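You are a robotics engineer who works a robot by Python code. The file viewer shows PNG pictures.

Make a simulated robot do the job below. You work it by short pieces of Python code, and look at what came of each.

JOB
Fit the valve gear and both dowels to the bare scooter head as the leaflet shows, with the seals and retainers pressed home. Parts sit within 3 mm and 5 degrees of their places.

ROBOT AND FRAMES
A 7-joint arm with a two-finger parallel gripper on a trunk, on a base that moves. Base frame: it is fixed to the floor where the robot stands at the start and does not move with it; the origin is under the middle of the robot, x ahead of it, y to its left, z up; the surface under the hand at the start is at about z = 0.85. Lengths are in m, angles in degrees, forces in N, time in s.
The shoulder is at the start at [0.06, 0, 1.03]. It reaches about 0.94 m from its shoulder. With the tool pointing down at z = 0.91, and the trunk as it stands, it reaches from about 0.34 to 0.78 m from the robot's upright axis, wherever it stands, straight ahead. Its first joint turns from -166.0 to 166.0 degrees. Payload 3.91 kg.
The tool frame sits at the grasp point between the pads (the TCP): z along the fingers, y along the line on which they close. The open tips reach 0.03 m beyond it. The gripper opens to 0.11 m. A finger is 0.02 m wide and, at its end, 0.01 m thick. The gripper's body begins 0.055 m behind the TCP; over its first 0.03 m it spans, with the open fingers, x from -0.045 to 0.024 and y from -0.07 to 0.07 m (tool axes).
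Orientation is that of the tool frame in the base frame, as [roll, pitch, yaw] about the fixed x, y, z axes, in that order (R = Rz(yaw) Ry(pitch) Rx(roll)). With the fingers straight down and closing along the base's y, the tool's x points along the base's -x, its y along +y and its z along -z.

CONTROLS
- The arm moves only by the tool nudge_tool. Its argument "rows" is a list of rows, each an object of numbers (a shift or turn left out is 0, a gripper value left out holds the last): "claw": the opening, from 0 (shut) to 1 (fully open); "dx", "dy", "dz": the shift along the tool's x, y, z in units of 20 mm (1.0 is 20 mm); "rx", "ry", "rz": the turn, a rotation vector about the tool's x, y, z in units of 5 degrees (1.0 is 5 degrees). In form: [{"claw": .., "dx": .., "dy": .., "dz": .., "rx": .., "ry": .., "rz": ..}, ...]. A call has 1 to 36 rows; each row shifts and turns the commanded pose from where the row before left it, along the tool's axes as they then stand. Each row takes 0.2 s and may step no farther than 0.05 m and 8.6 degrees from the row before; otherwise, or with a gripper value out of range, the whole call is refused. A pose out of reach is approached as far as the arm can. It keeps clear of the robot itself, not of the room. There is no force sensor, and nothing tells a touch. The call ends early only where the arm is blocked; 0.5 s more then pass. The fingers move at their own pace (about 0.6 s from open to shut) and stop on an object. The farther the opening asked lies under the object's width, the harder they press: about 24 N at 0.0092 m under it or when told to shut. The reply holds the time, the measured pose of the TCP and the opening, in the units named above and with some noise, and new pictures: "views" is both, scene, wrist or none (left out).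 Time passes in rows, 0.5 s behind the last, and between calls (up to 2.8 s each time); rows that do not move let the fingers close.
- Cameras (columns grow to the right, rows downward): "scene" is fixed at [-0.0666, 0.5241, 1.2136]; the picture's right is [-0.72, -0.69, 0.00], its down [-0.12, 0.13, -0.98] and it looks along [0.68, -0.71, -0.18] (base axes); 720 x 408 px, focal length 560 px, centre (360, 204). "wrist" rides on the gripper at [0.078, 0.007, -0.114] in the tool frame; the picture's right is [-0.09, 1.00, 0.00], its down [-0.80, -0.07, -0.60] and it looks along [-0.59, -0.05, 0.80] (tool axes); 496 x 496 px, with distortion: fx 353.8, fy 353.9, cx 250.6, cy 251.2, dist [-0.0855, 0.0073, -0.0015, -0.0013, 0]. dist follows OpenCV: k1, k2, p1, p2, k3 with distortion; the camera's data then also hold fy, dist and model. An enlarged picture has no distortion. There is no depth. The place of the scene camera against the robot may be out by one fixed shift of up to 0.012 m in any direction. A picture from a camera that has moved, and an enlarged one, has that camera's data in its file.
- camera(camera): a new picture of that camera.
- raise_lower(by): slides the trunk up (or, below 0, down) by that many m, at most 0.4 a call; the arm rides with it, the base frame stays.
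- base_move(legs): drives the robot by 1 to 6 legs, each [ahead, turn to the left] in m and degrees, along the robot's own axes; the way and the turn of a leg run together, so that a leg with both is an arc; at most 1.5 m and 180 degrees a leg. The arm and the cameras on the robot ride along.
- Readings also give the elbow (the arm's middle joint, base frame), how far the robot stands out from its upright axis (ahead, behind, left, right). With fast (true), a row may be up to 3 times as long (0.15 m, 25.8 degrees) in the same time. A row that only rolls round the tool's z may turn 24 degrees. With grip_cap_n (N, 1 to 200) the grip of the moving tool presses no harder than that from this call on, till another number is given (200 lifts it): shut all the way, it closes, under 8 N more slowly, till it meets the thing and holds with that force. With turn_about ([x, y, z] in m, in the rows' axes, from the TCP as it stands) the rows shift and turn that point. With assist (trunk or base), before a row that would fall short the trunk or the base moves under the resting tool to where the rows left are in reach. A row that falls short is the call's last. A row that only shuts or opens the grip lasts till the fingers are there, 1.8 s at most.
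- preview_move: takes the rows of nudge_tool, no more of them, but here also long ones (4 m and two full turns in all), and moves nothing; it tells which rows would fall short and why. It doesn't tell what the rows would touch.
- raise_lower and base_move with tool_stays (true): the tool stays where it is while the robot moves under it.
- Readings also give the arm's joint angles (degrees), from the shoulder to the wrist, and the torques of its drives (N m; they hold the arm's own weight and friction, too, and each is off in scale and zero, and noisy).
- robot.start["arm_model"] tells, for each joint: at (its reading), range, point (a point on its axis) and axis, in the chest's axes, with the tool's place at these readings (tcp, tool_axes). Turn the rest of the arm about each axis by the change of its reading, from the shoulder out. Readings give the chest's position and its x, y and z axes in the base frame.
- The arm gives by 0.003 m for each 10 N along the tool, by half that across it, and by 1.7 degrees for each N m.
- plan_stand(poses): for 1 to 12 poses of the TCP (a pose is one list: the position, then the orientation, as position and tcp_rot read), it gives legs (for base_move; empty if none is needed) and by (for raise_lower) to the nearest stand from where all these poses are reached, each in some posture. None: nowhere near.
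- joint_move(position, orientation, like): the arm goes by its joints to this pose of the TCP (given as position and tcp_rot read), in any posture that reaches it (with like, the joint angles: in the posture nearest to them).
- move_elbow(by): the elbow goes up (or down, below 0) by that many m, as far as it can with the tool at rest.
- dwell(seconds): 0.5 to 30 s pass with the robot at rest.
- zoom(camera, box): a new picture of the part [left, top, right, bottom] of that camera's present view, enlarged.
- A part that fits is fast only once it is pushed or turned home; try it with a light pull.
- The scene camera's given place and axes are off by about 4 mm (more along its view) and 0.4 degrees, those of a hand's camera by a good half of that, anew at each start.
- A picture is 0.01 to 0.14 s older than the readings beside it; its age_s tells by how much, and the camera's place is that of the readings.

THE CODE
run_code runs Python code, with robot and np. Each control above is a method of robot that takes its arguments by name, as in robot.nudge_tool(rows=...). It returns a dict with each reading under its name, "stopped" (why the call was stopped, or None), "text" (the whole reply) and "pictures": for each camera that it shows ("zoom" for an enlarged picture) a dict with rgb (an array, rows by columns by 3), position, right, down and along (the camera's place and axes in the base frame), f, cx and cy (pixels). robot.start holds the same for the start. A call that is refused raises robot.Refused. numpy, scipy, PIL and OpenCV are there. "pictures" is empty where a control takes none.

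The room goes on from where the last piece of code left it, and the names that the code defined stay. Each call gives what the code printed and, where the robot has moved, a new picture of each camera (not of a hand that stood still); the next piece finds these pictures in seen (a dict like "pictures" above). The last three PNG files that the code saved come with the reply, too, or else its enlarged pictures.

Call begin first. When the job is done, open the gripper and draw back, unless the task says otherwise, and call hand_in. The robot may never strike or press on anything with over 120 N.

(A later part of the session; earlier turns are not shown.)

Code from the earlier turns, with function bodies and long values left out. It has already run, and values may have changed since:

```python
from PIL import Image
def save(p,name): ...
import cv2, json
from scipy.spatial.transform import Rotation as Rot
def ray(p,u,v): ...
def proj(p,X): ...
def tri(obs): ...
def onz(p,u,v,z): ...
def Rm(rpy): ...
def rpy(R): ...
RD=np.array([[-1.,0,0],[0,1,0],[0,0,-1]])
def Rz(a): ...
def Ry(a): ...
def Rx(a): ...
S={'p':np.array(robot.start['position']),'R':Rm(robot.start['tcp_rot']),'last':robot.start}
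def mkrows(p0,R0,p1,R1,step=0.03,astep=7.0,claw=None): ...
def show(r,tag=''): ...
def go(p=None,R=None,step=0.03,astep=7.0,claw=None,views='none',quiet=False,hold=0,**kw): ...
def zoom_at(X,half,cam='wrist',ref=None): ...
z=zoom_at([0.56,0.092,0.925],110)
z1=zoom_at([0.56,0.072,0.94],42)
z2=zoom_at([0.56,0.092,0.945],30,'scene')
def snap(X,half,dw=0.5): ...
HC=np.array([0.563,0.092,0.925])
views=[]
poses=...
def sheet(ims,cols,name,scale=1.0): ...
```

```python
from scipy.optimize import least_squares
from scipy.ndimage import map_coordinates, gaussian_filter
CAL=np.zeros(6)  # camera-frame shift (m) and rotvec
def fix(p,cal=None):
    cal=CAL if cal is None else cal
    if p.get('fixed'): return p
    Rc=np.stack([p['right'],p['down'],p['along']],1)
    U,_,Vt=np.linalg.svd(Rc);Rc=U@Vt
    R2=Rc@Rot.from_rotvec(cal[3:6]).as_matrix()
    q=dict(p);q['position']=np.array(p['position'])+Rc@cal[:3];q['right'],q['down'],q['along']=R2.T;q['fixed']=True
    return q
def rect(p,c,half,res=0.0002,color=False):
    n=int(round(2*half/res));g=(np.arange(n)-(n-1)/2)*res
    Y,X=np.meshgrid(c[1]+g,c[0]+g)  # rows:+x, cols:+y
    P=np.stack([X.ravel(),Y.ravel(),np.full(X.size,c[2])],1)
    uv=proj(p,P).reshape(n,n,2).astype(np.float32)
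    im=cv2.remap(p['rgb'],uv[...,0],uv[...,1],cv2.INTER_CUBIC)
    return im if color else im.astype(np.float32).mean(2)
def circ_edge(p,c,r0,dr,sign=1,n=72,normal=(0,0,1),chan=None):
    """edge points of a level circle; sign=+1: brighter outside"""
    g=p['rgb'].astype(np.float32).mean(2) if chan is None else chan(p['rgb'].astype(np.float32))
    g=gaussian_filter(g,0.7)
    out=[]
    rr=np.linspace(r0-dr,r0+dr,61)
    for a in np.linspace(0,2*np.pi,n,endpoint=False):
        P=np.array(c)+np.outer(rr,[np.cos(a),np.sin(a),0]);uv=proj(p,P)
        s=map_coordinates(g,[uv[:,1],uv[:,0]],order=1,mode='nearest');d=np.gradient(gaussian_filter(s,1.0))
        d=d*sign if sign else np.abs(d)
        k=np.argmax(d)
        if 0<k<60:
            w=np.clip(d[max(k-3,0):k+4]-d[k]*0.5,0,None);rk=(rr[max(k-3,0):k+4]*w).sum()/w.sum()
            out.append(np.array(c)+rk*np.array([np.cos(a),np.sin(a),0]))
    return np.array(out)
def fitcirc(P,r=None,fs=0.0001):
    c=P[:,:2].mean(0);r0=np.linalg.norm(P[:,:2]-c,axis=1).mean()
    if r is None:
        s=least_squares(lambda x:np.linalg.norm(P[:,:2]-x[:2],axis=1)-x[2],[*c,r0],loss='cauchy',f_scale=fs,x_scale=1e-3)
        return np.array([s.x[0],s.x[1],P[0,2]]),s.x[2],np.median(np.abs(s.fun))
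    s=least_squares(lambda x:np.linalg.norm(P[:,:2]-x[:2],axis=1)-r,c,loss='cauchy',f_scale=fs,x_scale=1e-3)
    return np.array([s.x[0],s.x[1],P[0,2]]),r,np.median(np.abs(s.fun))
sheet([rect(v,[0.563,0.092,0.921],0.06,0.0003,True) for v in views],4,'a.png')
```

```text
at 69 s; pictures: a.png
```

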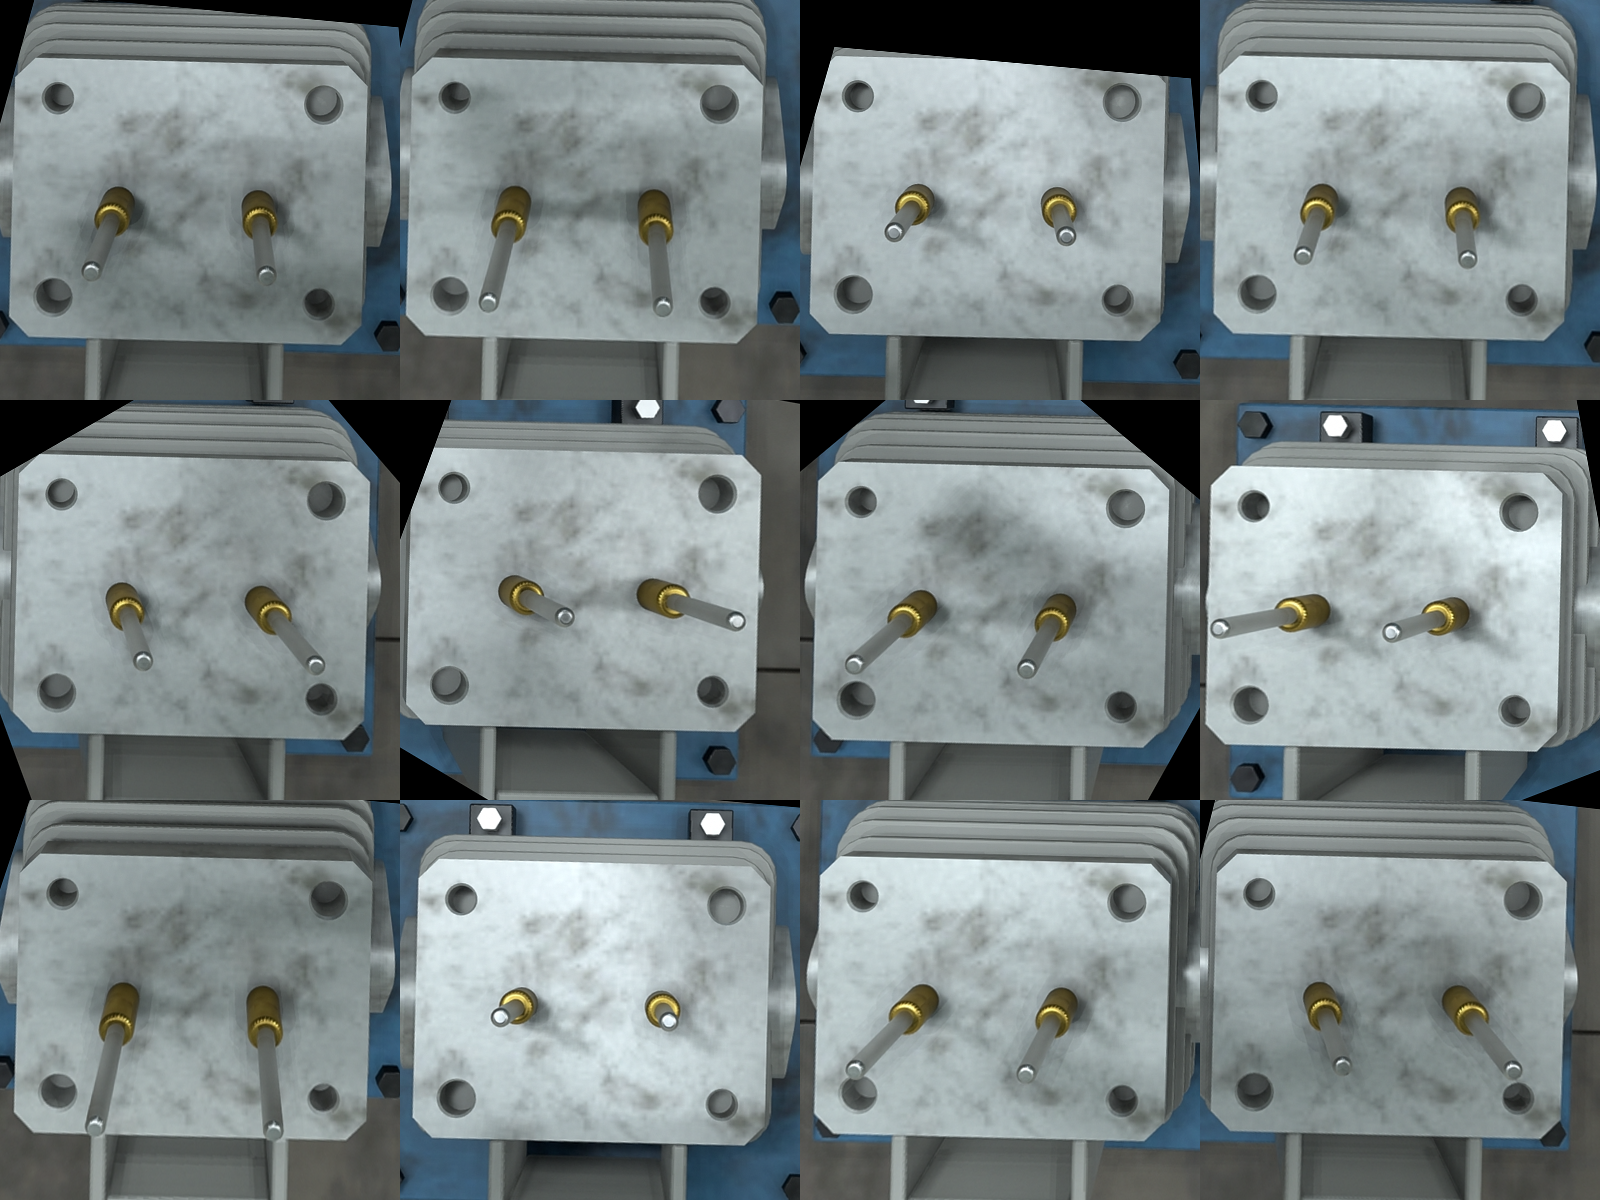

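```python
man=[[(58,97),(324,103),(53,296),(319,302),(92,271),(267,274)],
[(454,97),(719,103),(450,295),(715,301),(487,302),(663,307)],
[(858,95),(1122,102),(853,293),(1118,299),(894,233),(1066,236)],
[(1262,95),(1526,101),(1257,293),(1522,299),(1303,256),(1467,259)],
[(62,493),(326,499),(56,691),(321,698),(143,661),(316,665)],
[(454,487),(717,493),(449,685),(712,691),(565,616),(737,621)],
[(861,501),(1125,508),(856,699),(1121,706),(854,665),(1026,668)],
[(1254,506),(1519,512),(1250,704),(1514,711),(1220,629),(1391,632)],
[(62,892),(328,899),(58,1091),(323,1097),(95,1127),(273,1131)],
[(461,899),(726,905),(456,1098),(721,1104),(500,1017),(669,1021)],
[(862,895),(1127,902),(858,1093),(1123,1100),(854,1071),(1026,1074)],
[(1259,893),(1522,899),(1254,1090),(1518,1097),(1343,1066),(1513,1070)]]
obs=[]
for i,(v,m) in enumerate(zip(views,man)):
    for j,(u,w) in enumerate(m):
        u-=400*(i%4);w-=400*(i//4)
        c=np.array([0.563+(w-199.5)*0.0003,0.092+(u-199.5)*0.0003,0.921])
        if j<4:
            r0=0.0058 if j in(1,2) else 0.0048
            P=circ_edge(v,c,r0,0.0007);c2,rr,e=fitcirc(P)
            if i<2 or e>0.00005: print(i,j,(c2-c)*1000,rr*1000,e*1000)
            c=c2
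        obs.append((i,j,proj(v,c)[0],1.0 if j<4 else 0.4))
X0=np.array([[0.532,0.05,0.921],[0.534,0.13,0.921],[0.592,0.048,0.921],[0.594,0.128,0.921],[0.564,0.068,0.96],[0.565,0.108,0.96]])
def res(x):
    cal=x[:6];X=x[6:].reshape(-1,3);fv=[fix(v,cal) for v in views]
    return np.concatenate([(proj(fv[i],X[j])[0]-uv)*w for i,j,uv,w in obs]+[cal[:3]/0.003*0.5,cal[3:]/0.005*0.5])
s=least_squares(res,np.r_[np.zeros(6),X0.ravel()],x_scale=1e-3,loss='soft_l1')
print(s.x[:3]*1000,np.degrees(s.x[3:6]));print(s.x[6:].reshape(-1,3));print(np.sqrt((s.fun[:-6]**2).mean()))
print(s.fun[:-6].reshape(12,12).round(1))
cov=np.linalg.inv(s.jac.T@s.jac)*(s.fun**2).mean();print(np.sqrt(np.diag(cov))*1000)
```

```text
0 0 [ 0.2426 -0.1704  0.    ] 4.845634083141588 0.02174810184673052
0 1 [ 0.4824 -0.2008  0.    ] 5.893082946770584 0.017419315925191678
0 2 [-0.0947  0.2192  0.    ] 5.402987756481656 0.07455035391871903
0 3 [0.4969 0.0025 0.    ] 4.6502190424760474 0.07554105271294223
1 0 [0.1058 0.0637 0.    ] 4.810048336408213 0.03333921406467903
1 1 [0.2967 0.0042 0.    ] 5.858284843869325 0.017488052901660014
1 2 [-0.2064  0.0033  0.    ] 5.339487016674871 0.09262104776817069
1 3 [ 0.4695 -0.2099  0.    ] 4.716642039007081 0.06999019869643672
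2 2 [0.2498 0.3378 0.    ] 5.528137696986502 0.10813137784478717
2 3 [-0.1244 -0.147   0.    ] 4.387289636074006 0.05805135244458734
3 2 [-0.1051  0.251   0.    ] 5.43319632223144 0.05867406911478756
3 3 [ 0.2631 -0.2018  0.    ] 4.733708956057999 0.07811329432012631
4 2 [0.0283 0.283  0.    ] 5.430258124421447 0.09401294740122007
6 2 [-0.0554  0.2436  0.    ] 5.360191153898053 0.09929609231525875
6 3 [ 0.2587 -0.1561  0.    ] 4.723298944135886 0.05606400717964857
8 1 [0.2601 0.268  0.    ] 5.6991345072078365 0.09575712598673333
10 2 [-0.0329  0.1825  0.    ] 5.3239354290268075 0.09929962012631116
10 3 [-0.073  -0.0501  0.    ] 4.413819045254163 0.1433463540930634
11 2 [0.0065 0.0533 0.    ] 5.276299509009494 0.05431081393331757
11 3 [ 0.368  -0.0546  0.    ] 4.737938423744301 0.055255171208938234
[-0.2778 -3.4325  3.6498] [-0.3855 -0.6856  0.2648]
[[0.5319 0.0481 0.9186]
 [0.5346 0.1269 0.9178]
 [0.5911 0.0462 0.918 ]
 [0.5938 0.125  0.9178]
 [0.563  0.0661 0.9593]
 [0.5643 0.1074 0.959 ]]
1.8375887096970256
[[ 1.9 -1.2  1.3 -2.   1.8 -1.3  1.  -2.1  0.6 -0.5  0.4 -0.3]
 [ 7.4 -0.1  7.6 -0.7  7.  -0.4  6.8 -1.2  3.8  0.1  3.1 -0.2]
 [ 0.4 -0.4  1.8 -0.3  0.1 -0.   1.4  2.1  0.3 -0.1  0.7  0.2]
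 [ 0.2  0.2 -0.   0.3 -0.   0.2  0.2 -0.1  0.  -0.1  0.2  0.1]
 [-1.4 -3.9 -0.5 -3.7 -1.8 -2.9 -0.5 -3.6 -0.5 -1.  -0.4 -1.3]
 [-0.5  1.  -0.5  0.6 -1.2  0.8 -0.6  0.3 -1.   1.5 -0.4  0.8]
 [-1.1  1.4 -1.8  1.7 -0.6  1.3 -1.4  1.  -0.8  0.3 -0.7  0.6]
 [ 0.2 -0.4  0.4  0.2 -0.1  0.5  0.1  0.1 -0.8  0.2 -0.6 -0. ]
 [-2.5  1.5 -5.4  0.5 -1.4  0.4 -2.6  0.6 -1.  -0.  -1.2 -0.2]
 [-0.7 -0.5 -1.6  0.1  0.1 -1.6 -1.3 -0.7 -0.5  0.  -1.1  0. ]
 [ 1.4 -0.6  1.6 -0.4  1.7 -0.9  0.5 -0.5  1.  -0.4  0.5 -0.1]
 [-0.4  4.3  0.2  3.1  0.3  4.6  0.9  2.9 -0.2  2.   0.2  1.6]]
[1.2024 1.2374 1.0816 4.8063 5.1512 6.1144 0.3838 0.4272 0.9131 0.3506 0.3573 0.8022 0.4926 0.3702 0.958  0.4176 0.3512 0.9025 0.6338 0.5263 1.3057
 0.5591 0.4752 1.233 ]
at 69 s; pictures: none, as the robot has not moved
```

```python
PARTS={'seat1':[0.4865,-0.0667,0.866],'seat2':[0.485,-0.1268,0.866],'seal1':[0.6089,-0.0687,0.863],'seal2':[0.574,-0.103,0.863],'ret1':[0.62,-0.1256,0.866],'ret2':[0.5215,-0.2232,0.864],
'out1':[0.5352,-0.0795,0.875],'out2':[0.5988,-0.2257,0.875],'in1':[0.5708,-0.1465,0.875],'in2':[0.5114,-0.1751,0.875],'dow1':[0.5309,-0.1149,0.867],'dow2':[0.5607,-0.2336,0.867]}
go([0.52,-0.10,1.05],RD); go([0.55,-0.10,0.96],RD,step=0.015); robot.dwell(seconds=0.5)
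ims=[zoom_at(PARTS[k],42) for k in ['seat1','seat2','seal1','seal2','ret1','dow1']]
sheet(ims,3,'a.png')
ims=[robot.zoom(camera='scene',box=[u-28,v-16,u+28,v+16])['pictures']['zoom'] for u,v in [(363,333),(389,322),(311,312),(330,300)]]
sheet(ims,2,'b.png')
```

```text
t 70.6 pos [0.521, -0.1001, 1.0514] rot [-179.9, 0.2, -179.9] open 0.1099 err_mm [ 1.  -0.1  1.4] stopped None
 t 72.5 pos [0.5502, -0.1001, 0.9606] rot [-179.9, 0.1, -179.9] open 0.1099 err_mm [ 0.2 -0.1  0.6] stopped None
at 73 s; pictures: scene, wrist, a.png, b.png
```

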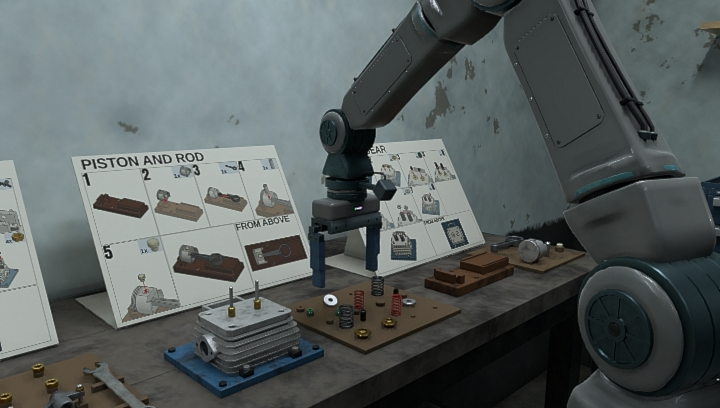

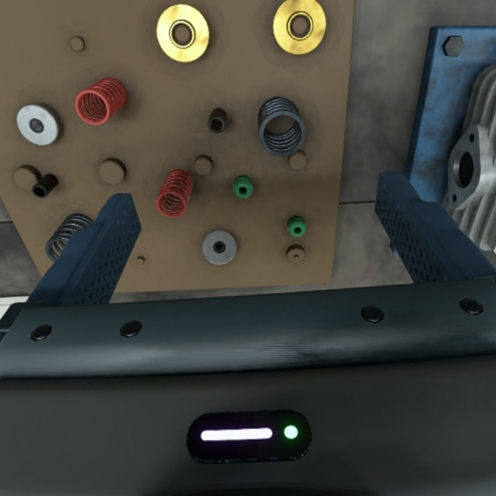

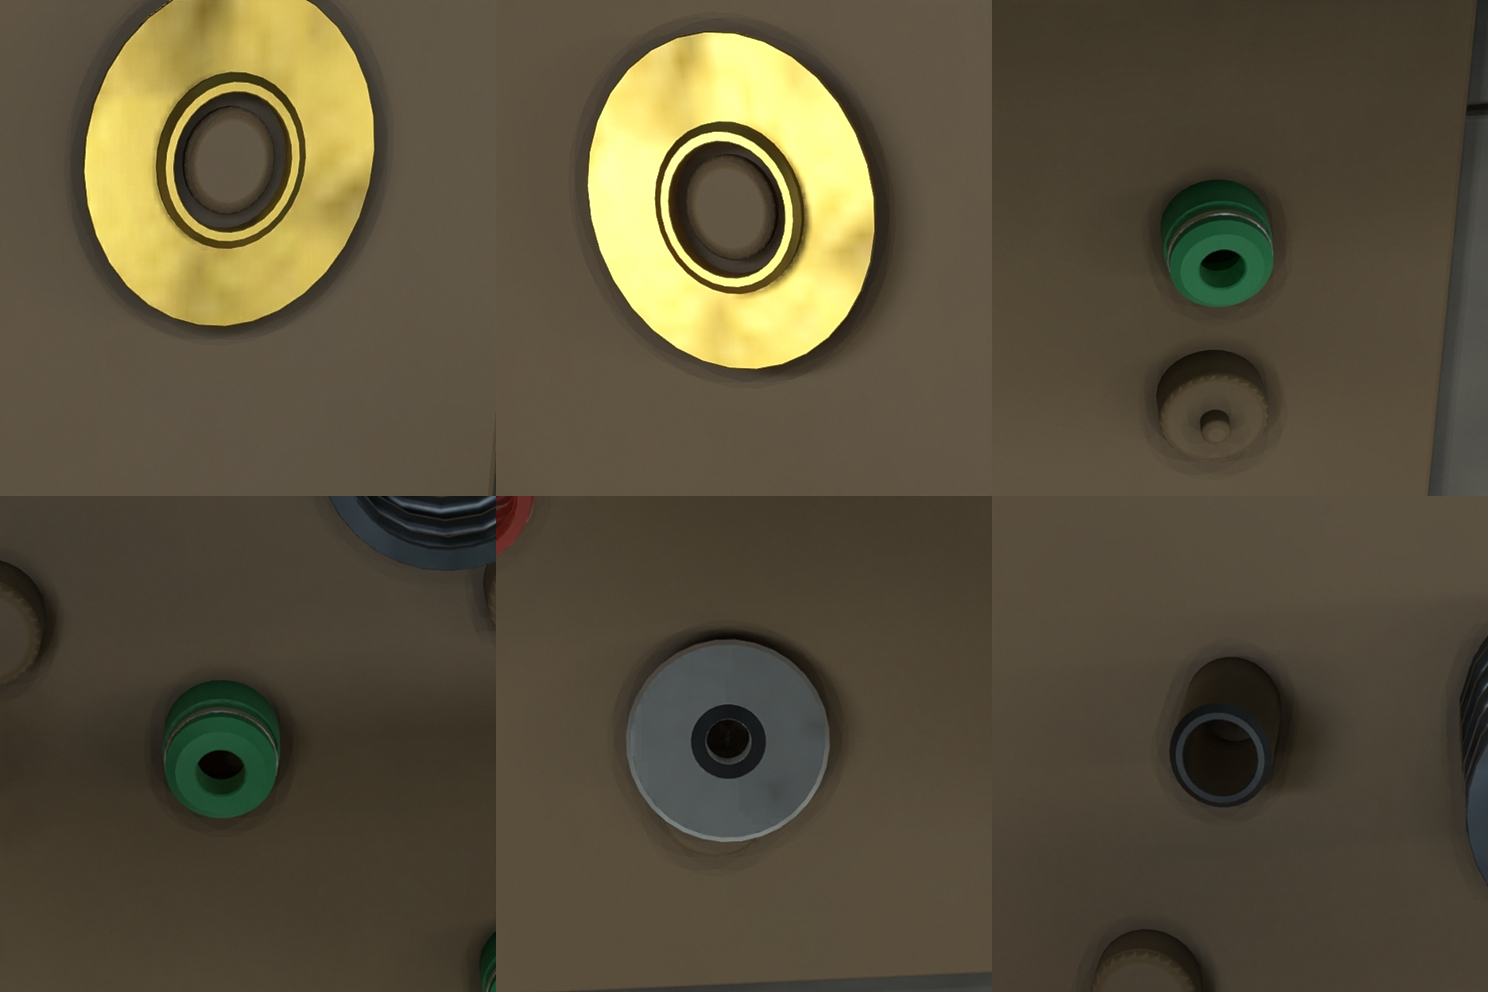

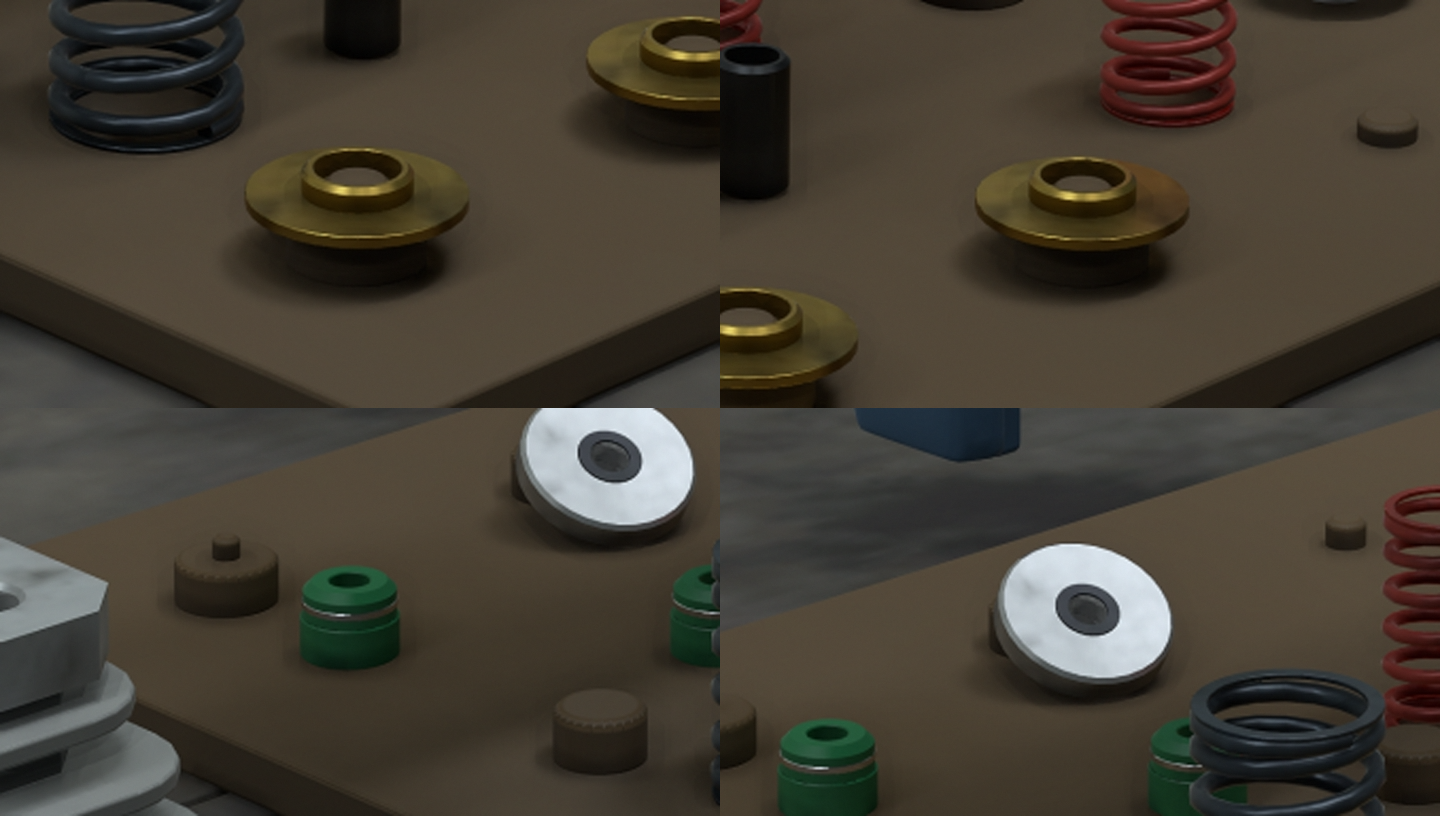

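```python
go([0.52,-0.10,1.0],RD,step=0.015)
def claw(c,**kw):
    r=robot.nudge_tool(rows=[{'claw':float(c)}],**kw); S['last']=r; return r
r=claw(0.0); show(r)
r=robot.dwell(seconds=0.5);show(r)
tip=np.array(r['position'])+[0,0,-0.03]
a=zoom_at(tip,50); b=zoom_at(tip+[0,0,0.02],45,'scene')
fin_closed=a; fin_closed['tp']=np.array(r['position']); fin_closed['tr']=np.array(r['tcp_rot'])
r=claw(0.25);r=robot.dwell(seconds=0.5);show(r)
c=zoom_at(tip,70); d=zoom_at(tip+[0,0,0.02],45,'scene')
sheet([a,c],2,'a.png'); sheet([b,d],2,'b.png')
print(proj(a,tip),proj(fix(a,s.x[:6]),tip),proj(b,tip))
```

```text
t 74.2 pos [0.5191, -0.1, 1.001] rot [-179.9, 0.1, -179.8] open 0.1099 err_mm [-0.9  0.   1. ] stopped None
 t 75.4 pos [0.5192, -0.0999, 1.0008] rot [-179.9, 0.1, -179.9] open 0.0 err_mm [-0.8  0.1  0.8] stopped None
 t 75.9 pos [0.5192, -0.0999, 1.0008] rot [-179.9, 0.1, -179.9] open 0.0 err_mm [-0.8  0.1  0.8] stopped None
 t 77.0 pos [0.5194, -0.1013, 1.0006] rot [-179.9, 0.1, -179.9] open 0.028 err_mm [-0.6 -1.3  0.6] stopped None
[[247.4608 249.383 ]] [[270.4329 269.6878]] [[360.1155 259.4595]]
at 77 s; pictures: scene, wrist, a.png, b.png
```

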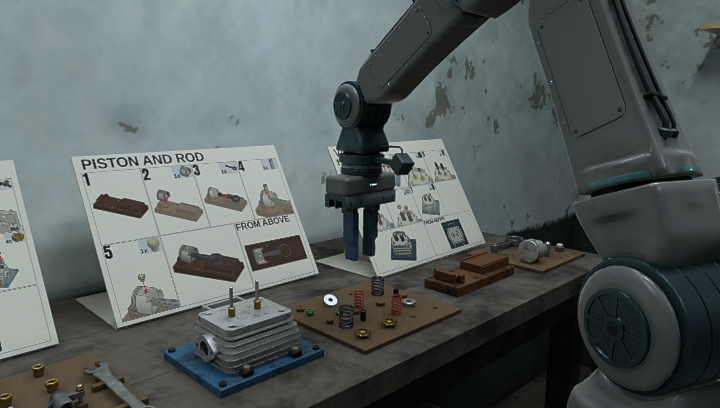

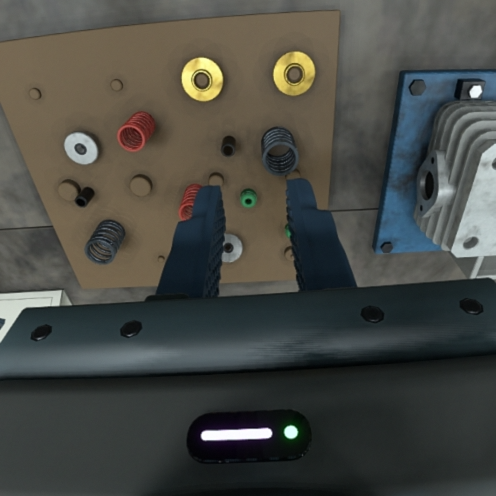

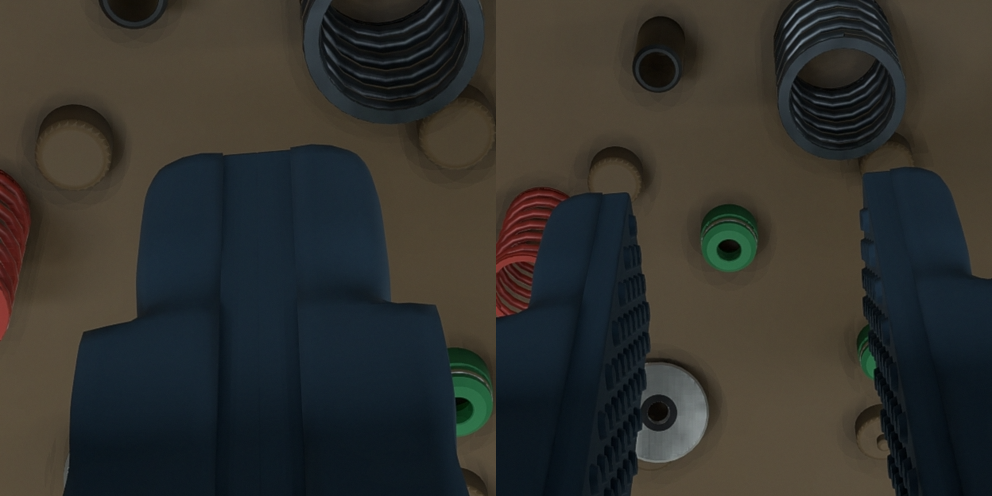

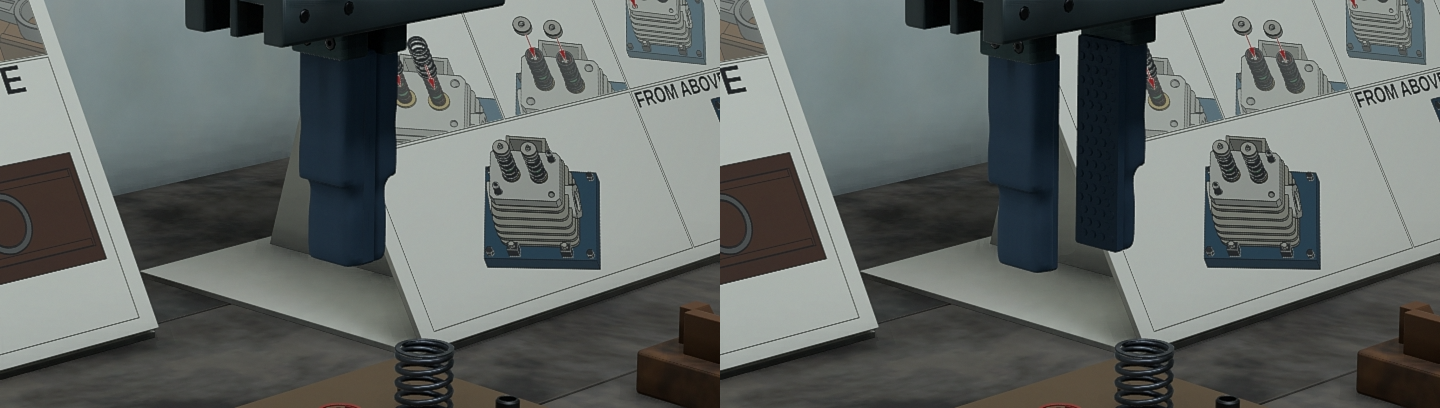

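```python
def toolcam(p):
    Rt=Rm(p['tr']);Rc=np.stack([p['right'],p['down'],p['along']],1)
    return Rt.T@(p['position']-p['tp']),Rt.T@Rc
ms=[toolcam(v) for v in views]
MT=np.mean([m[0] for m in ms],0); MR=Rot.from_matrix([m[1] for m in ms]).mean().as_matrix()
print(MT,np.std([m[0] for m in ms],0));print(MR)
def intool(p,cal=None):
    q=dict(p);q.pop('fixed',None);q['position']=MT.copy();q['right'],q['down'],q['along']=MR.T
    return fix(q,cal)
def toolpose(p):
    Rc=np.stack([p['right'],p['down'],p['along']],1);U,_,Vt=np.linalg.svd(Rc);Rt=U@Vt@MR.T
    return np.array(p['position'])-Rt@MT,Rt
fins=[]
for cl in (0.12,0.5,1.0):
    claw(cl);r=robot.dwell(seconds=0.5);w=r['opening']
    ref=robot.camera(camera='wrist')['pictures']['wrist']
    tp,Rt=toolpose(ref)
    for sg in (-1,1):
        X=np.array([0.01,sg*w/2,0.03]);z=zoom_at(tp+Rt@X,20,ref=ref);z['X']=X;fins.append(z);print(w,proj(intool(z),X))
sheet([np.clip(f['rgb'].astype(float)*2,0,255).astype(np.uint8) for f in fins],3,'a.png')
```

```text
[ 0.0779  0.0068 -0.1139] [0.0011 0.0011 0.001 ]
[[-0.0873 -0.8005 -0.593 ]
 [ 0.9962 -0.0701 -0.052 ]
 [ 0.0001 -0.5953  0.8035]]
0.0131 [[248.1009 248.3383]]
0.0131 [[246.5618 249.1003]]
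0.0552 [[248.6274 248.4877]]
0.0552 [[245.6531 248.9639]]
0.1102 [[250.2738 248.8268]]
0.1102 [[245.0822 250.0082]]
at 81 s; pictures: scene, wrist, a.png
```

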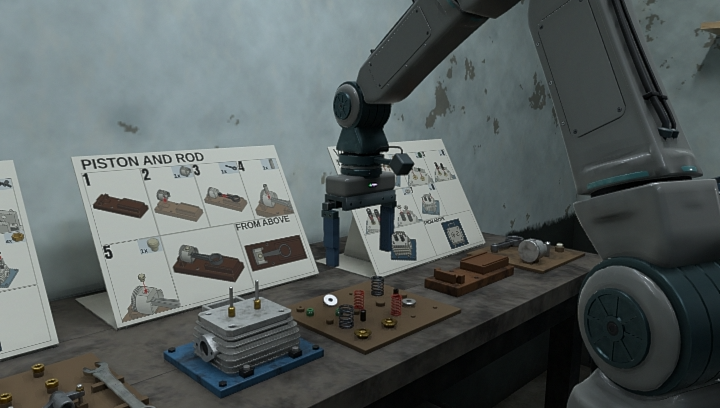

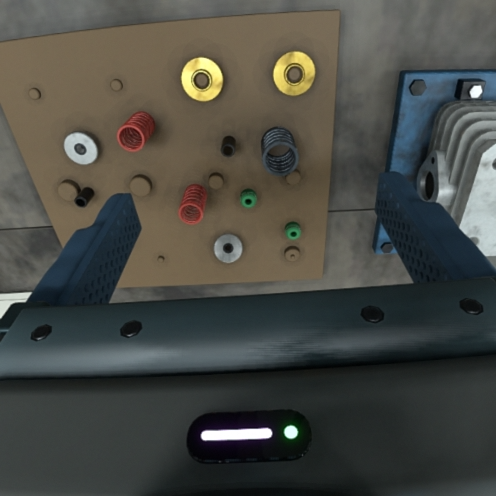

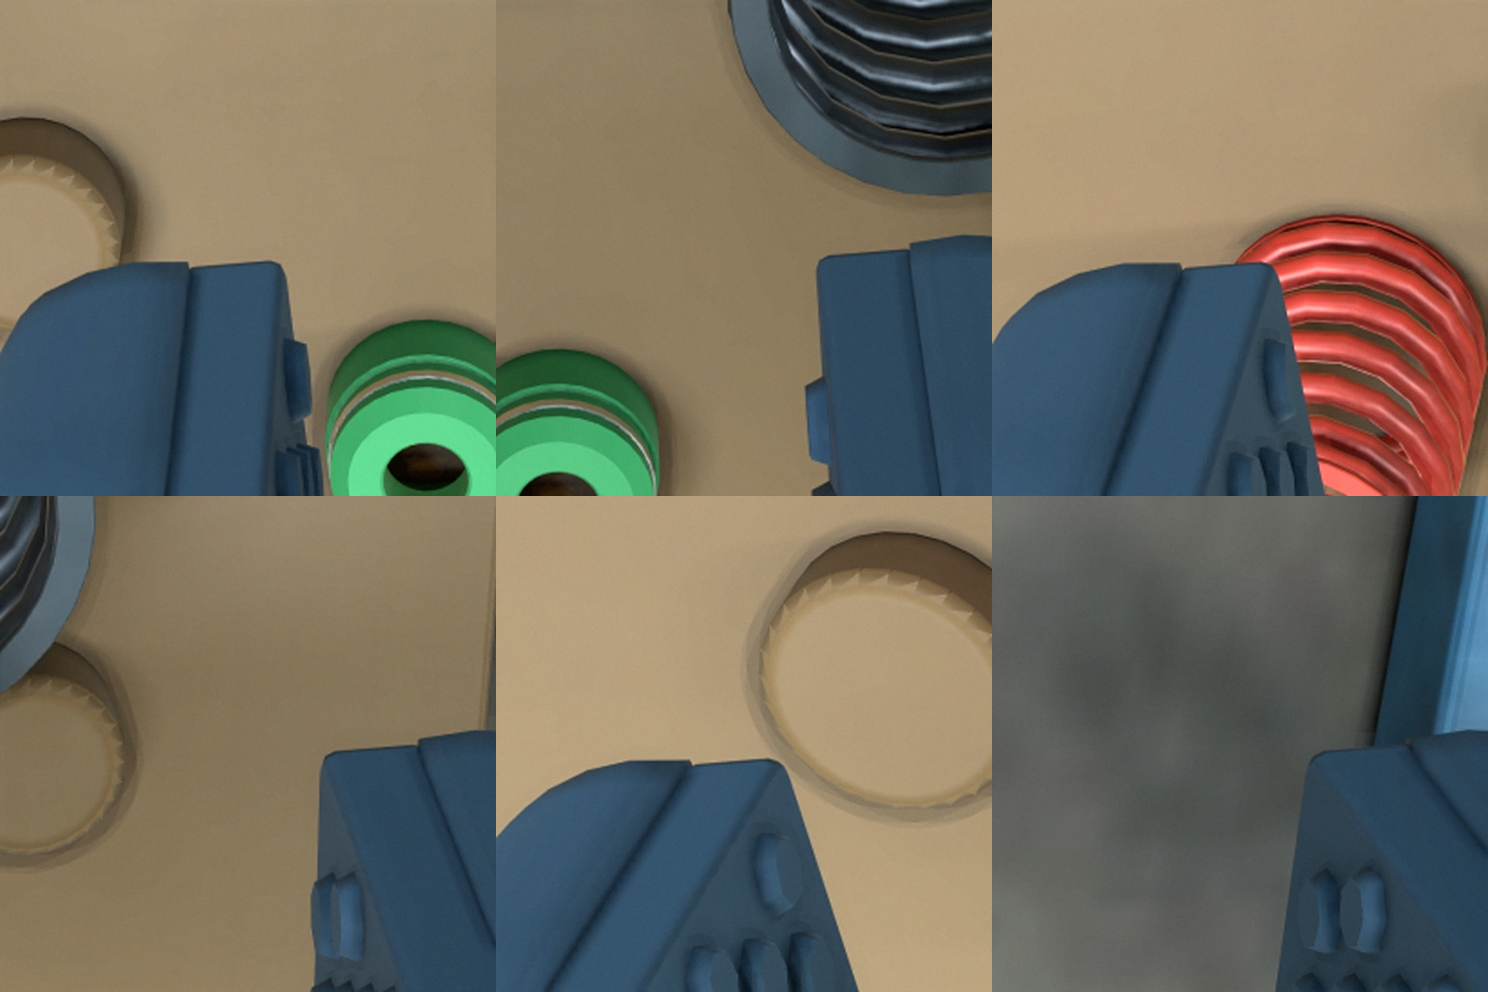

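```python
for v,m in zip(views,ms):
    tp,Rt=toolpose(v)
    print((m[0]*1000).round(1),np.degrees(Rot.from_matrix(MR.T@m[1]).as_rotvec()).round(2),'world diff',((tp-v['tp'])*1000).round(1),v['age_s'],v['q'])
for i in range(4):
    r=robot.dwell(seconds=0.5);p=robot.camera(camera='wrist')['pictures']['wrist'];z=robot.zoom(camera='wrist',box=[100,100,200,200])['pictures']['zoom']
    print(r['position'],toolpose(p)[0],toolpose(z)[0],p['position'],z['position'])
r=robot.nudge_tool(rows=[{'dx':0.0}],views='wrist');print(r['position'],toolpose(r['pictures']['wrist'])[0])
```

```text
[  77.2    6.8 -114.8] [-0.06 -0.05  0.05] world diff [ 0.8 -0.2  1. ] 0.02 [  6.   25.2  21.8  96.9 -10.6  59.8  19.3]
[  77.7    4.2 -113.3] [-0.14 -0.09  0.02] world diff [ 0.4 -2.9 -0.4] 0.017 [  6.8  20.   22.3 104.8  -9.   56.8  19.2]
[  79.     7.8 -112.9] [-0.17  0.02 -0.06] world diff [-0.8  0.9 -0.8] 0.046 [  4.7  30.3  20.5  86.9 -11.3  64.8  18.1]
[  77.1    7.9 -114.2] [-0.04  0.   -0.06] world diff [0.8 1.  0.3] 0.042 [ 6.1 20.4 21.7 93.5 -8.  67.7 17.4]
[  76.6    7.7 -113.8] [0.05 0.09 0.04] world diff [ 0.4  1.6 -0.2] 0.037 [ 11.5  23.8  26.8  98.5 -12.   60.7 -15.6]
[  76.6    7.6 -113.9] [ 0.1   0.05 -0.  ] world diff [-0.6  1.3 -0.2] 0.033 [ 18.9  26.1  36.6  97.6 -17.3  62.2 -51.8]
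[  78.6    7.2 -114. ] [ 0.1   0.04 -0.06] world diff [-0.5  0.9  0. ] 0.024 [-1.6 22.7 13.  97.7 -6.1 60.2 51.5]
[  76.4    6.7 -113.1] [ 0.09  0.06 -0.05] world diff [ 0.4 -1.3 -0.9] 0.02 [-8.6 23.2  5.  96.2 -2.2 60.7 89.1]
[  79.6    6.7 -115.3] [-0.02 -0.07 -0.02] world diff [-2.  -0.3  0.9] 0.046 [  4.   13.2  18.8 113.2 -12.1  40.   22.1]
[  79.6    5.5 -114.2] [-0.02  0.1   0.08] world diff [-1.6 -1.1  0.8] 0.042 [ 2.7 36.1 18.8 76.1 -7.2 83.8 15.7]
[  77.8    7.9 -115.4] [ 0.12 -0.09  0.01] world diff [-0.2  1.2  1.1] 0.038 [ -8.1  25.3  15.2  93.2 -21.7  69.6  31. ]
[  78.2    6.2 -111.9] [-0.03 -0.07  0.06] world diff [-0.3 -0.2 -2.1] 0.034 [16.2 21.8 21.6 99.6  8.1 59.1 -0.3]
[0.5196, -0.1013, 1.0002] [ 0.5194 -0.1007  1.0001] [ 0.5194 -0.1007  1.0001] [ 0.4415 -0.094   1.114 ] [ 0.4415 -0.094   1.114 ]
[0.5196, -0.1013, 1.0002] [ 0.5194 -0.1007  1.0001] [ 0.5194 -0.1007  1.0001] [ 0.4415 -0.094   1.114 ] [ 0.4415 -0.094   1.114 ]
[0.5196, -0.1013, 1.0002] [ 0.5194 -0.1007  1.0001] [ 0.5194 -0.1007  1.0001] [ 0.4415 -0.094   1.114 ] [ 0.4415 -0.094   1.114 ]
[0.5196, -0.1013, 1.0002] [ 0.5194 -0.1007  1.    ] [ 0.5194 -0.1007  1.    ] [ 0.4415 -0.094   1.1139] [ 0.4415 -0.094   1.1139]
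[0.5196, -0.1013, 1.0002] [ 0.5194 -0.1007  1.0001]
at 83 s; pictures: scene, wrist, 187_zoom.png, 190_zoom.png, 193_zoom.png
```

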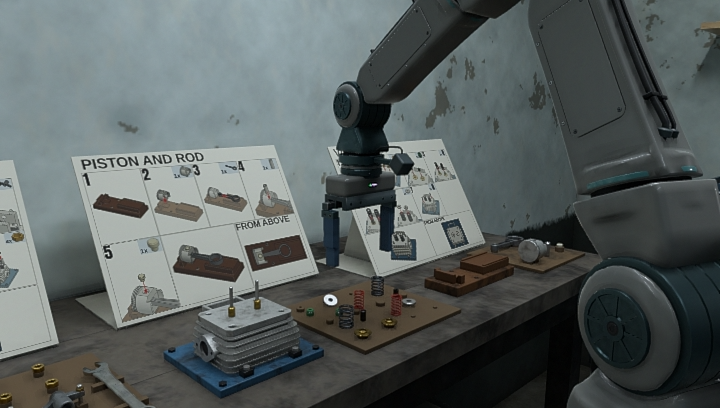

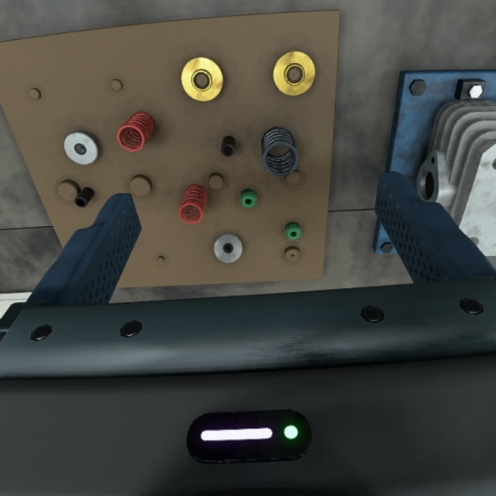

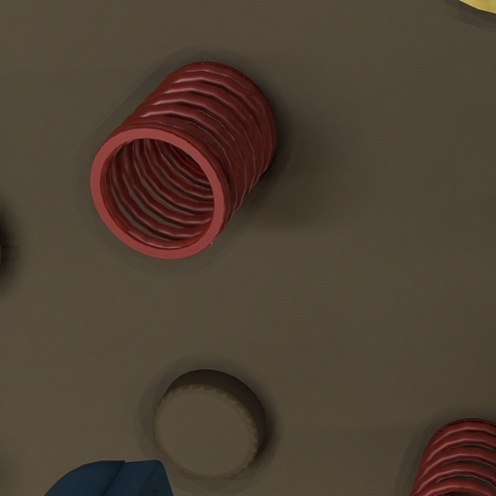

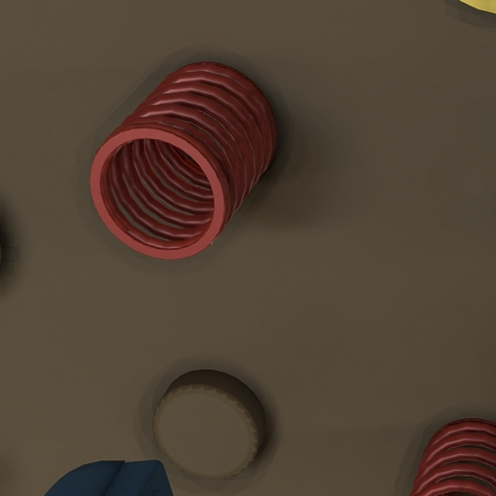

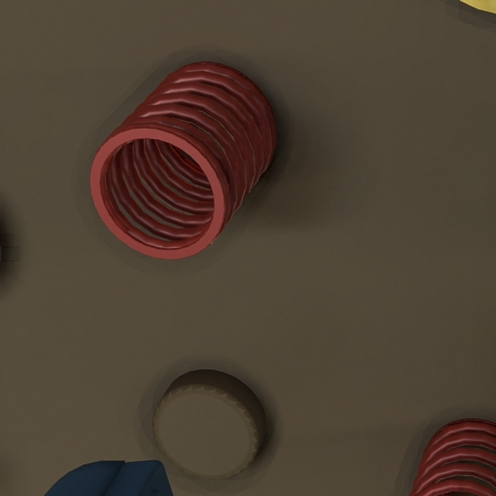

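```python
def atpose(p,tp,Rt,cal=None):
    q=dict(p);q.pop('fixed',None);q['position']=np.array(tp)+Rt@MT;q['right'],q['down'],q['along']=(Rt@MR).T
    return fix(q,cal)
def res2(x):
    cal=x[:6];X=x[6:24].reshape(-1,3);off=x[24:27];dR=Rot.from_rotvec(x[27:30]).as_matrix()
    # my reckoned frame may differ from the true commanded one by the start noise: a small turn about the start point
    p0=np.array(robot.start['position'])
    fv=[atpose(v,p0+off+dR@(np.array(P)-p0),dR@R,cal) for v,(P,R) in zip(views,poses)]
    return np.concatenate([(proj(fv[i],X[j])[0]-uv)*w for i,j,uv,w in obs]+[cal[:3]/0.003*0.5,cal[3:]/0.005*0.5,off/0.0001,x[27:30]/0.0001])
s2=least_squares(res2,np.r_[np.zeros(6),X0.ravel(),np.zeros(6)],x_scale=1e-3,loss='soft_l1')
print(s2.x[:3]*1000,np.degrees(s2.x[3:6]));print(s2.x[6:24].reshape(-1,3));print(np.sqrt((s2.fun[:144]**2).mean()))
print(s2.fun[:144].reshape(12,12).round(1))
```

```text
[-2.1436  0.7945 -1.4027] [-0.0075  0.1983 -0.4586]
[[0.5318 0.0477 0.9201]
 [0.533  0.128  0.9204]
 [0.592  0.047  0.9194]
 [0.593  0.1272 0.92  ]
 [0.5632 0.0664 0.9618]
 [0.5637 0.1085 0.9619]]
1.6658691259292748
[[ 3.5 -3.6  4.1 -3.   2.6 -2.8  2.3 -2.8  1.1 -1.2  1.2 -0.7]
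 [ 0.4  2.6 -0.7  3.6  0.3  1.6 -1.2  1.7  0.4  1.1 -0.5  0.9]
 [ 0.1  2.3 -0.9  2.8 -0.7  0.6 -1.3  2.9 -0.3  0.3 -0.4  0.6]
 [-0.  -1.2  0.7 -0.7 -0.3 -0.6  0.3 -0.8 -0.1 -0.5  0.3 -0.3]
 [-1.7 -0.6 -2.3  0.1 -1.9 -1.3 -2.  -1.6 -1.  -0.3 -1.2 -0.4]
 [ 1.1  1.4  0.4  1.9  1.5  0.6  0.7  0.6 -0.3  0.9  0.1  0.5]
 [ 2.   1.2  1.3  0.3  2.6  0.9  1.3 -0.8  1.  -0.   1.2 -0.2]
 [ 0.2  0.2 -0.7 -0.2  0.5  0.2 -0.2 -0.9 -0.2  0.6 -0.2  0.1]
 [-2.1 -2.7 -2.1 -0.9 -1.3 -1.3 -0.9  0.8 -1.2 -0.7 -0.8 -0.5]
 [ 3.6 -3.5  4.  -3.6  4.1 -3.8  3.6 -3.5  1.5 -1.7  1.3 -1.9]
 [-0.9 -0.1 -0.1 -0.8 -0.1  0.6 -0.7  0.3 -0.2 -0.3 -0.4 -0.2]
 [-1.4  4.  -1.   3.2 -0.6  3.6 -0.8  2.1 -0.5  1.7 -0.3  1.4]]
at 83 s; pictures: none, as the robot has not moved
```

```python
finuv=[(282,261),(320,256),(284,262),(322,257),(286,262),(317,258)]
nv=len(views)
def res3(x):
    cal=x[:6];X=x[6:24].reshape(-1,3);off=x[24:27];fo=x[27:30];D=x[30:].reshape(nv,6)
    out=[];fv=[]
    for v,(P,R),d in zip(views,poses,D):
        tp=np.array(P)+d[:3];Rt=Rot.from_rotvec(d[3:]).as_matrix()@R
        fv.append(atpose(v,tp,Rt,cal))
        cp,cR=toolpose(v)
        out+=[(d[:3]-off)/0.0007,d[3:]/np.radians(0.1),(tp-v['tp'])/0.0007,(tp-cp)/0.0007,
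              Rot.from_matrix(Rt@cR.T).as_rotvec()/np.radians(0.07),Rot.from_matrix(Rt@Rm(v['tr']).T).as_rotvec()/np.radians(0.07)]
    out+=[(proj(fv[i],X[j])[0]-uv)*w/0.5 for i,j,uv,w in obs]
    for f,uv in zip(fins,finuv):
        Xf=f['X']+[fo[0],np.sign(f['X'][1])*fo[1],fo[2]]
        out.append((proj(intool(f,cal),Xf)[0]-uv)/2.0)
    out+=[cal[:3]/0.002,cal[3:]/np.radians(0.25),fo/np.array([0.0005,0.002,0.0005]),[(X[:4,2]-X[:4,2].mean())[k]/0.0001 for k in range(4)]]
    return np.concatenate(out)
s3=least_squares(res3,np.r_[np.zeros(6),X0.ravel(),np.zeros(6+6*nv)],x_scale=1e-3,loss='soft_l1')
x=s3.x;cov=np.linalg.inv(s3.jac.T@s3.jac);sd=np.sqrt(np.diag(cov))
print(x[:3]*1000,np.degrees(x[3:6]),sd[:3]*1000,np.degrees(sd[3:6]));HP=x[6:24].reshape(-1,3);print(HP,sd[6:9]*1000);print('off',x[24:27]*1000,'fo',x[27:30]*1000,np.sqrt((s3.fun**2).mean()))
D=x[30:].reshape(nv,6)
for v,(P,R),d in zip(views,poses,D):
    tp=np.array(P)+d[:3];print('true-cmd',(d[:3]*1000).round(1),np.degrees(d[3:]).round(2),'read-true',((v['tp']-tp)*1000).round(1),'cam-true',((toolpose(v)[0]-tp)*1000).round(1))
print([np.linalg.norm(HP[a]-HP[b]) for a,b in[(0,1),(2,3),(0,2),(1,3),(4,5)]])
CAL=x[:6].copy()
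```

```text
[-1.6005 -0.6778 -0.1039] [-0.1934 -0.1306  0.0449] [0.2913 0.5236 0.5235] [0.1085 0.0968 0.0487]
[[0.5323 0.0478 0.92  ]
 [0.5343 0.1277 0.9199]
 [0.592  0.0465 0.9198]
 [0.5942 0.1262 0.9199]
 [0.5636 0.0661 0.9614]
 [0.5646 0.108  0.9614]] [0.3056 0.29   0.8372]
off [ 0.8415 -0.0903  0.3971] fo [-0.2595  0.7325  0.0076] 0.7375811161691052
true-cmd [0.4 0.5 0.3] [ 0.    0.06 -0.11] read-true [-0.6 -0.2 -0.3] cam-true [ 0.1 -0.4  0.6]
true-cmd [2.2 0.  0. ] [-0.03  0.02 -0.1 ] read-true [-0.1  1.3  0.4] cam-true [ 0.3 -1.6 -0.1]
true-cmd [ 1.1 -1.   0.3] [-0.01 -0.01 -0.09] read-true [ 0.3 -1.5  0.2] cam-true [-0.6 -0.5 -0.6]
true-cmd [ 0.6 -0.1  0.4] [-0.02  0.06 -0.07] read-true [-1.  -0.6 -0.7] cam-true [-0.2  0.4 -0.3]
true-cmd [ 1.1 -0.4 -0.2] [-0.1   0.06 -0.16] read-true [ 0.1 -0.6  0.1] cam-true [ 0.5  1.  -0.1]
true-cmd [0.5 0.5 0.3] [-0.1   0.05 -0.16] read-true [-0.3 -1.1 -0.3] cam-true [-0.9  0.3 -0.4]
true-cmd [1.4 0.4 0.3] [-0.28 -0.07  0.14] read-true [ 0.8 -0.6  0. ] cam-true [0.3 0.3 0. ]
true-cmd [ 1.  -0.3  1.2] [ 0.04 -0.    0.1 ] read-true [0.1 0.5 1.1] cam-true [ 0.4 -0.7  0.2]
true-cmd [ 0.  -0.7  0.6] [ 0.04 -0.1  -0.08] read-true [ 0.9  1.2 -0.2] cam-true [-1.2  0.9  0.7]
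true-cmd [-0.2  0.5  0.1] [ 0.13 -0.16 -0.03] read-true [ 1.9  1.3 -0.1] cam-true [0.3 0.2 0.6]
true-cmd [ 0.6 -0.1  0.8] [-0.02 -0.04  0.09] read-true [ 0.1 -0.7 -0.8] cam-true [-0.   0.5  0.3]
true-cmd [ 1.4 -0.5  1. ] [-0.2  -0.1   0.07] read-true [-0.3  0.4  0.8] cam-true [-0.7  0.1 -1.3]
[np.float64(0.07986230586323902), np.float64(0.07975422884445049), np.float64(0.05972193526817297), np.float64(0.05986603736050563), np.float64(0.041940195109264104)]
at 83 s; pictures: none, as the robot has not moved
```

```python
ZT=0.9199
TV=[atpose(v,np.array(P)+d[:3],Rot.from_rotvec(d[3:]).as_matrix()@R) for v,(P,R),d in zip(views,poses,D)]
HCEN=np.array([0.5632,0.0871,ZT]);RES=0.0002;HH=0.064
def hp(g): 
    l=np.log(np.clip(g,8,None));return (gaussian_filter(l,1.2)-gaussian_filter(l,10)).astype(np.float32)
stack=np.array([rect(v,HCEN,HH,RES) for v in TV])
ORTHO=np.median(np.array([hp(g) for g in stack]),0)
def pcmd(p): return atpose(p,S['p'],S['R'])
def locate(p,tp=None,Rt=None,verbose=True,iters=2):
    tp=(S['p']+[0.0008,0,0.0004]) if tp is None else tp;Rt=S['R'] if Rt is None else Rt
    d=np.zeros(6);n=ORTHO.shape[0];h=25
    for it in range(iters):
        q=atpose(p,tp+d[:3],Rot.from_rotvec(d[3:]).as_matrix()@Rt)
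        g=rect(q,HCEN,HH,RES);G=hp(g);sr=22 if it==0 else 6
        Xs=[];uvs=[];ws=[]
        for ax in np.arange(-0.032,0.0321,0.008):
            for ay in np.arange(-0.040,0.0401,0.008):
                i=int(round(ax/RES+(n-1)/2));j=int(round(ay/RES+(n-1)/2))
                if np.hypot(ax-0.001,abs(ay)-0.021)<0.013: continue
                T=ORTHO[i-h:i+h+1,j-h:j+h+1];W=G[i-h-sr:i+h+sr+1,j-h-sr:j+h+sr+1]
                if g[i-h:i+h+1,j-h:j+h+1].min()<5: continue
                c=cv2.matchTemplate(W,T,cv2.TM_CCOEFF_NORMED);a,b=np.unravel_index(c.argmax(),c.shape)
                if c[a,b]<0.7 or a in(0,2*sr) or b in(0,2*sr): continue
                da=(c[a-1,b]-c[a+1,b])/(2*(c[a-1,b]-2*c[a,b]+c[a+1,b]));db=(c[a,b-1]-c[a,b+1])/(2*(c[a,b-1]-2*c[a,b]+c[a,b+1]))
                X=HCEN+np.array([i-(n-1)/2,j-(n-1)/2,0])*RES
                Xs.append(X);uvs.append(proj(q,X+np.array([a-sr+da,b-sr+db,0])*RES)[0])
        if len(Xs)<5: print('locate: too few',len(Xs));return None
        Xs=np.array(Xs);uvs=np.array(uvs);sc_=p['f']/0.19*0.0001
        def f(x):
            q=atpose(p,tp+x[:3],Rot.from_rotvec(x[3:]).as_matrix()@Rt)
            return np.r_[((proj(q,Xs)-uvs)/sc_).ravel(),x[:3]/0.005,x[3:]/np.radians(0.15)]
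        so=least_squares(f,d,x_scale=1e-3,loss='cauchy');d=so.x
    T=tp+d[:3];R=Rot.from_rotvec(d[3:]).as_matrix()@Rt
    if verbose: print('loc n',len(Xs),'med',round(float(np.median(np.abs(so.fun[:-6])))*0.1,3),'true',T,'true-cmd',((T-S['p'])*1000).round(2),'rot',np.degrees(d[3:]).round(2))
    return T,R,atpose(p,T,R)
for k in (0,3,5,9): 
    o=locate(views[k],np.array(poses[k][0]),poses[k][1],False);print(((o[0]-poses[k][0])*1000).round(2),(D[k,:3]*1000).round(2))
def best(z):
    """pose of the tool at a picture: mean of command, reading and camera place"""
    return atpose(z,(S['p']+[0.0008,0,0.0004]+np.array(S['last']['position'])+toolpose(z)[0])/3,S['R'])
BV={k:[] for k in PARTS}
for P,R in [([0.55,-0.14,1.0],RD),([0.49,-0.14,0.99],RD),([0.60,-0.15,1.0],RD),([0.54,-0.17,1.0],Rz(60)@RD),([0.54,-0.12,1.0],Rz(-60)@RD)]:
    go(P,R,step=0.015);S['last']=robot.dwell(seconds=0.5)
    ref=best(robot.camera(camera='wrist')['pictures']['wrist'])
    for k in PARTS: BV[k].append(best(zoom_at(PARTS[k],42,ref=ref)))
go([0.50,-0.10,1.0],RD)
sheet([v for k in list(PARTS)[:6] for v in BV[k]],5,'a.png',0.5)
sheet([v for k in list(PARTS)[6:] for v in BV[k]],5,'b.png',0.5)
```

```text
[0.45 0.63 0.21] [0.41 0.52 0.31]
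[ 0.59 -0.14  0.59] [ 0.61 -0.1   0.37]
[0.61 0.17 0.72] [0.51 0.45 0.26]
[0.11 0.66 0.26] [-0.15  0.52  0.15]
 t 84.2 pos [0.5494, -0.1394, 1.0008] rot [180.0, 0.1, -179.8] open 0.1102 err_mm [-0.6  0.6  0.8] stopped None
 t 86.1 pos [0.4905, -0.1392, 0.9914] rot [-179.9, 0.2, -179.9] open 0.1102 err_mm [0.5 0.8 1.4] stopped None
 t 88.6 pos [0.6008, -0.15, 1.0004] rot [-180.0, 0.0, -179.9] open 0.1102 err_mm [0.8 0.  0.4] stopped None
 t 91.4 pos [0.5419, -0.17, 1.0001] rot [-179.8, 0.1, -119.8] open 0.1102 err_mm [1.9 0.  0.1] stopped None
 t 96.1 pos [0.5397, -0.1195, 1.0016] rot [179.9, 0.2, 120.2] open 0.1102 err_mm [-0.3  0.5  1.6] stopped None
 t 98.8 pos [0.4992, -0.1008, 1.0016] rot [-180.0, 0.5, -179.7] open 0.1102 err_mm [-0.8 -0.8  1.6] stopped None
at 99 s; pictures: scene, wrist, a.png, b.png
```

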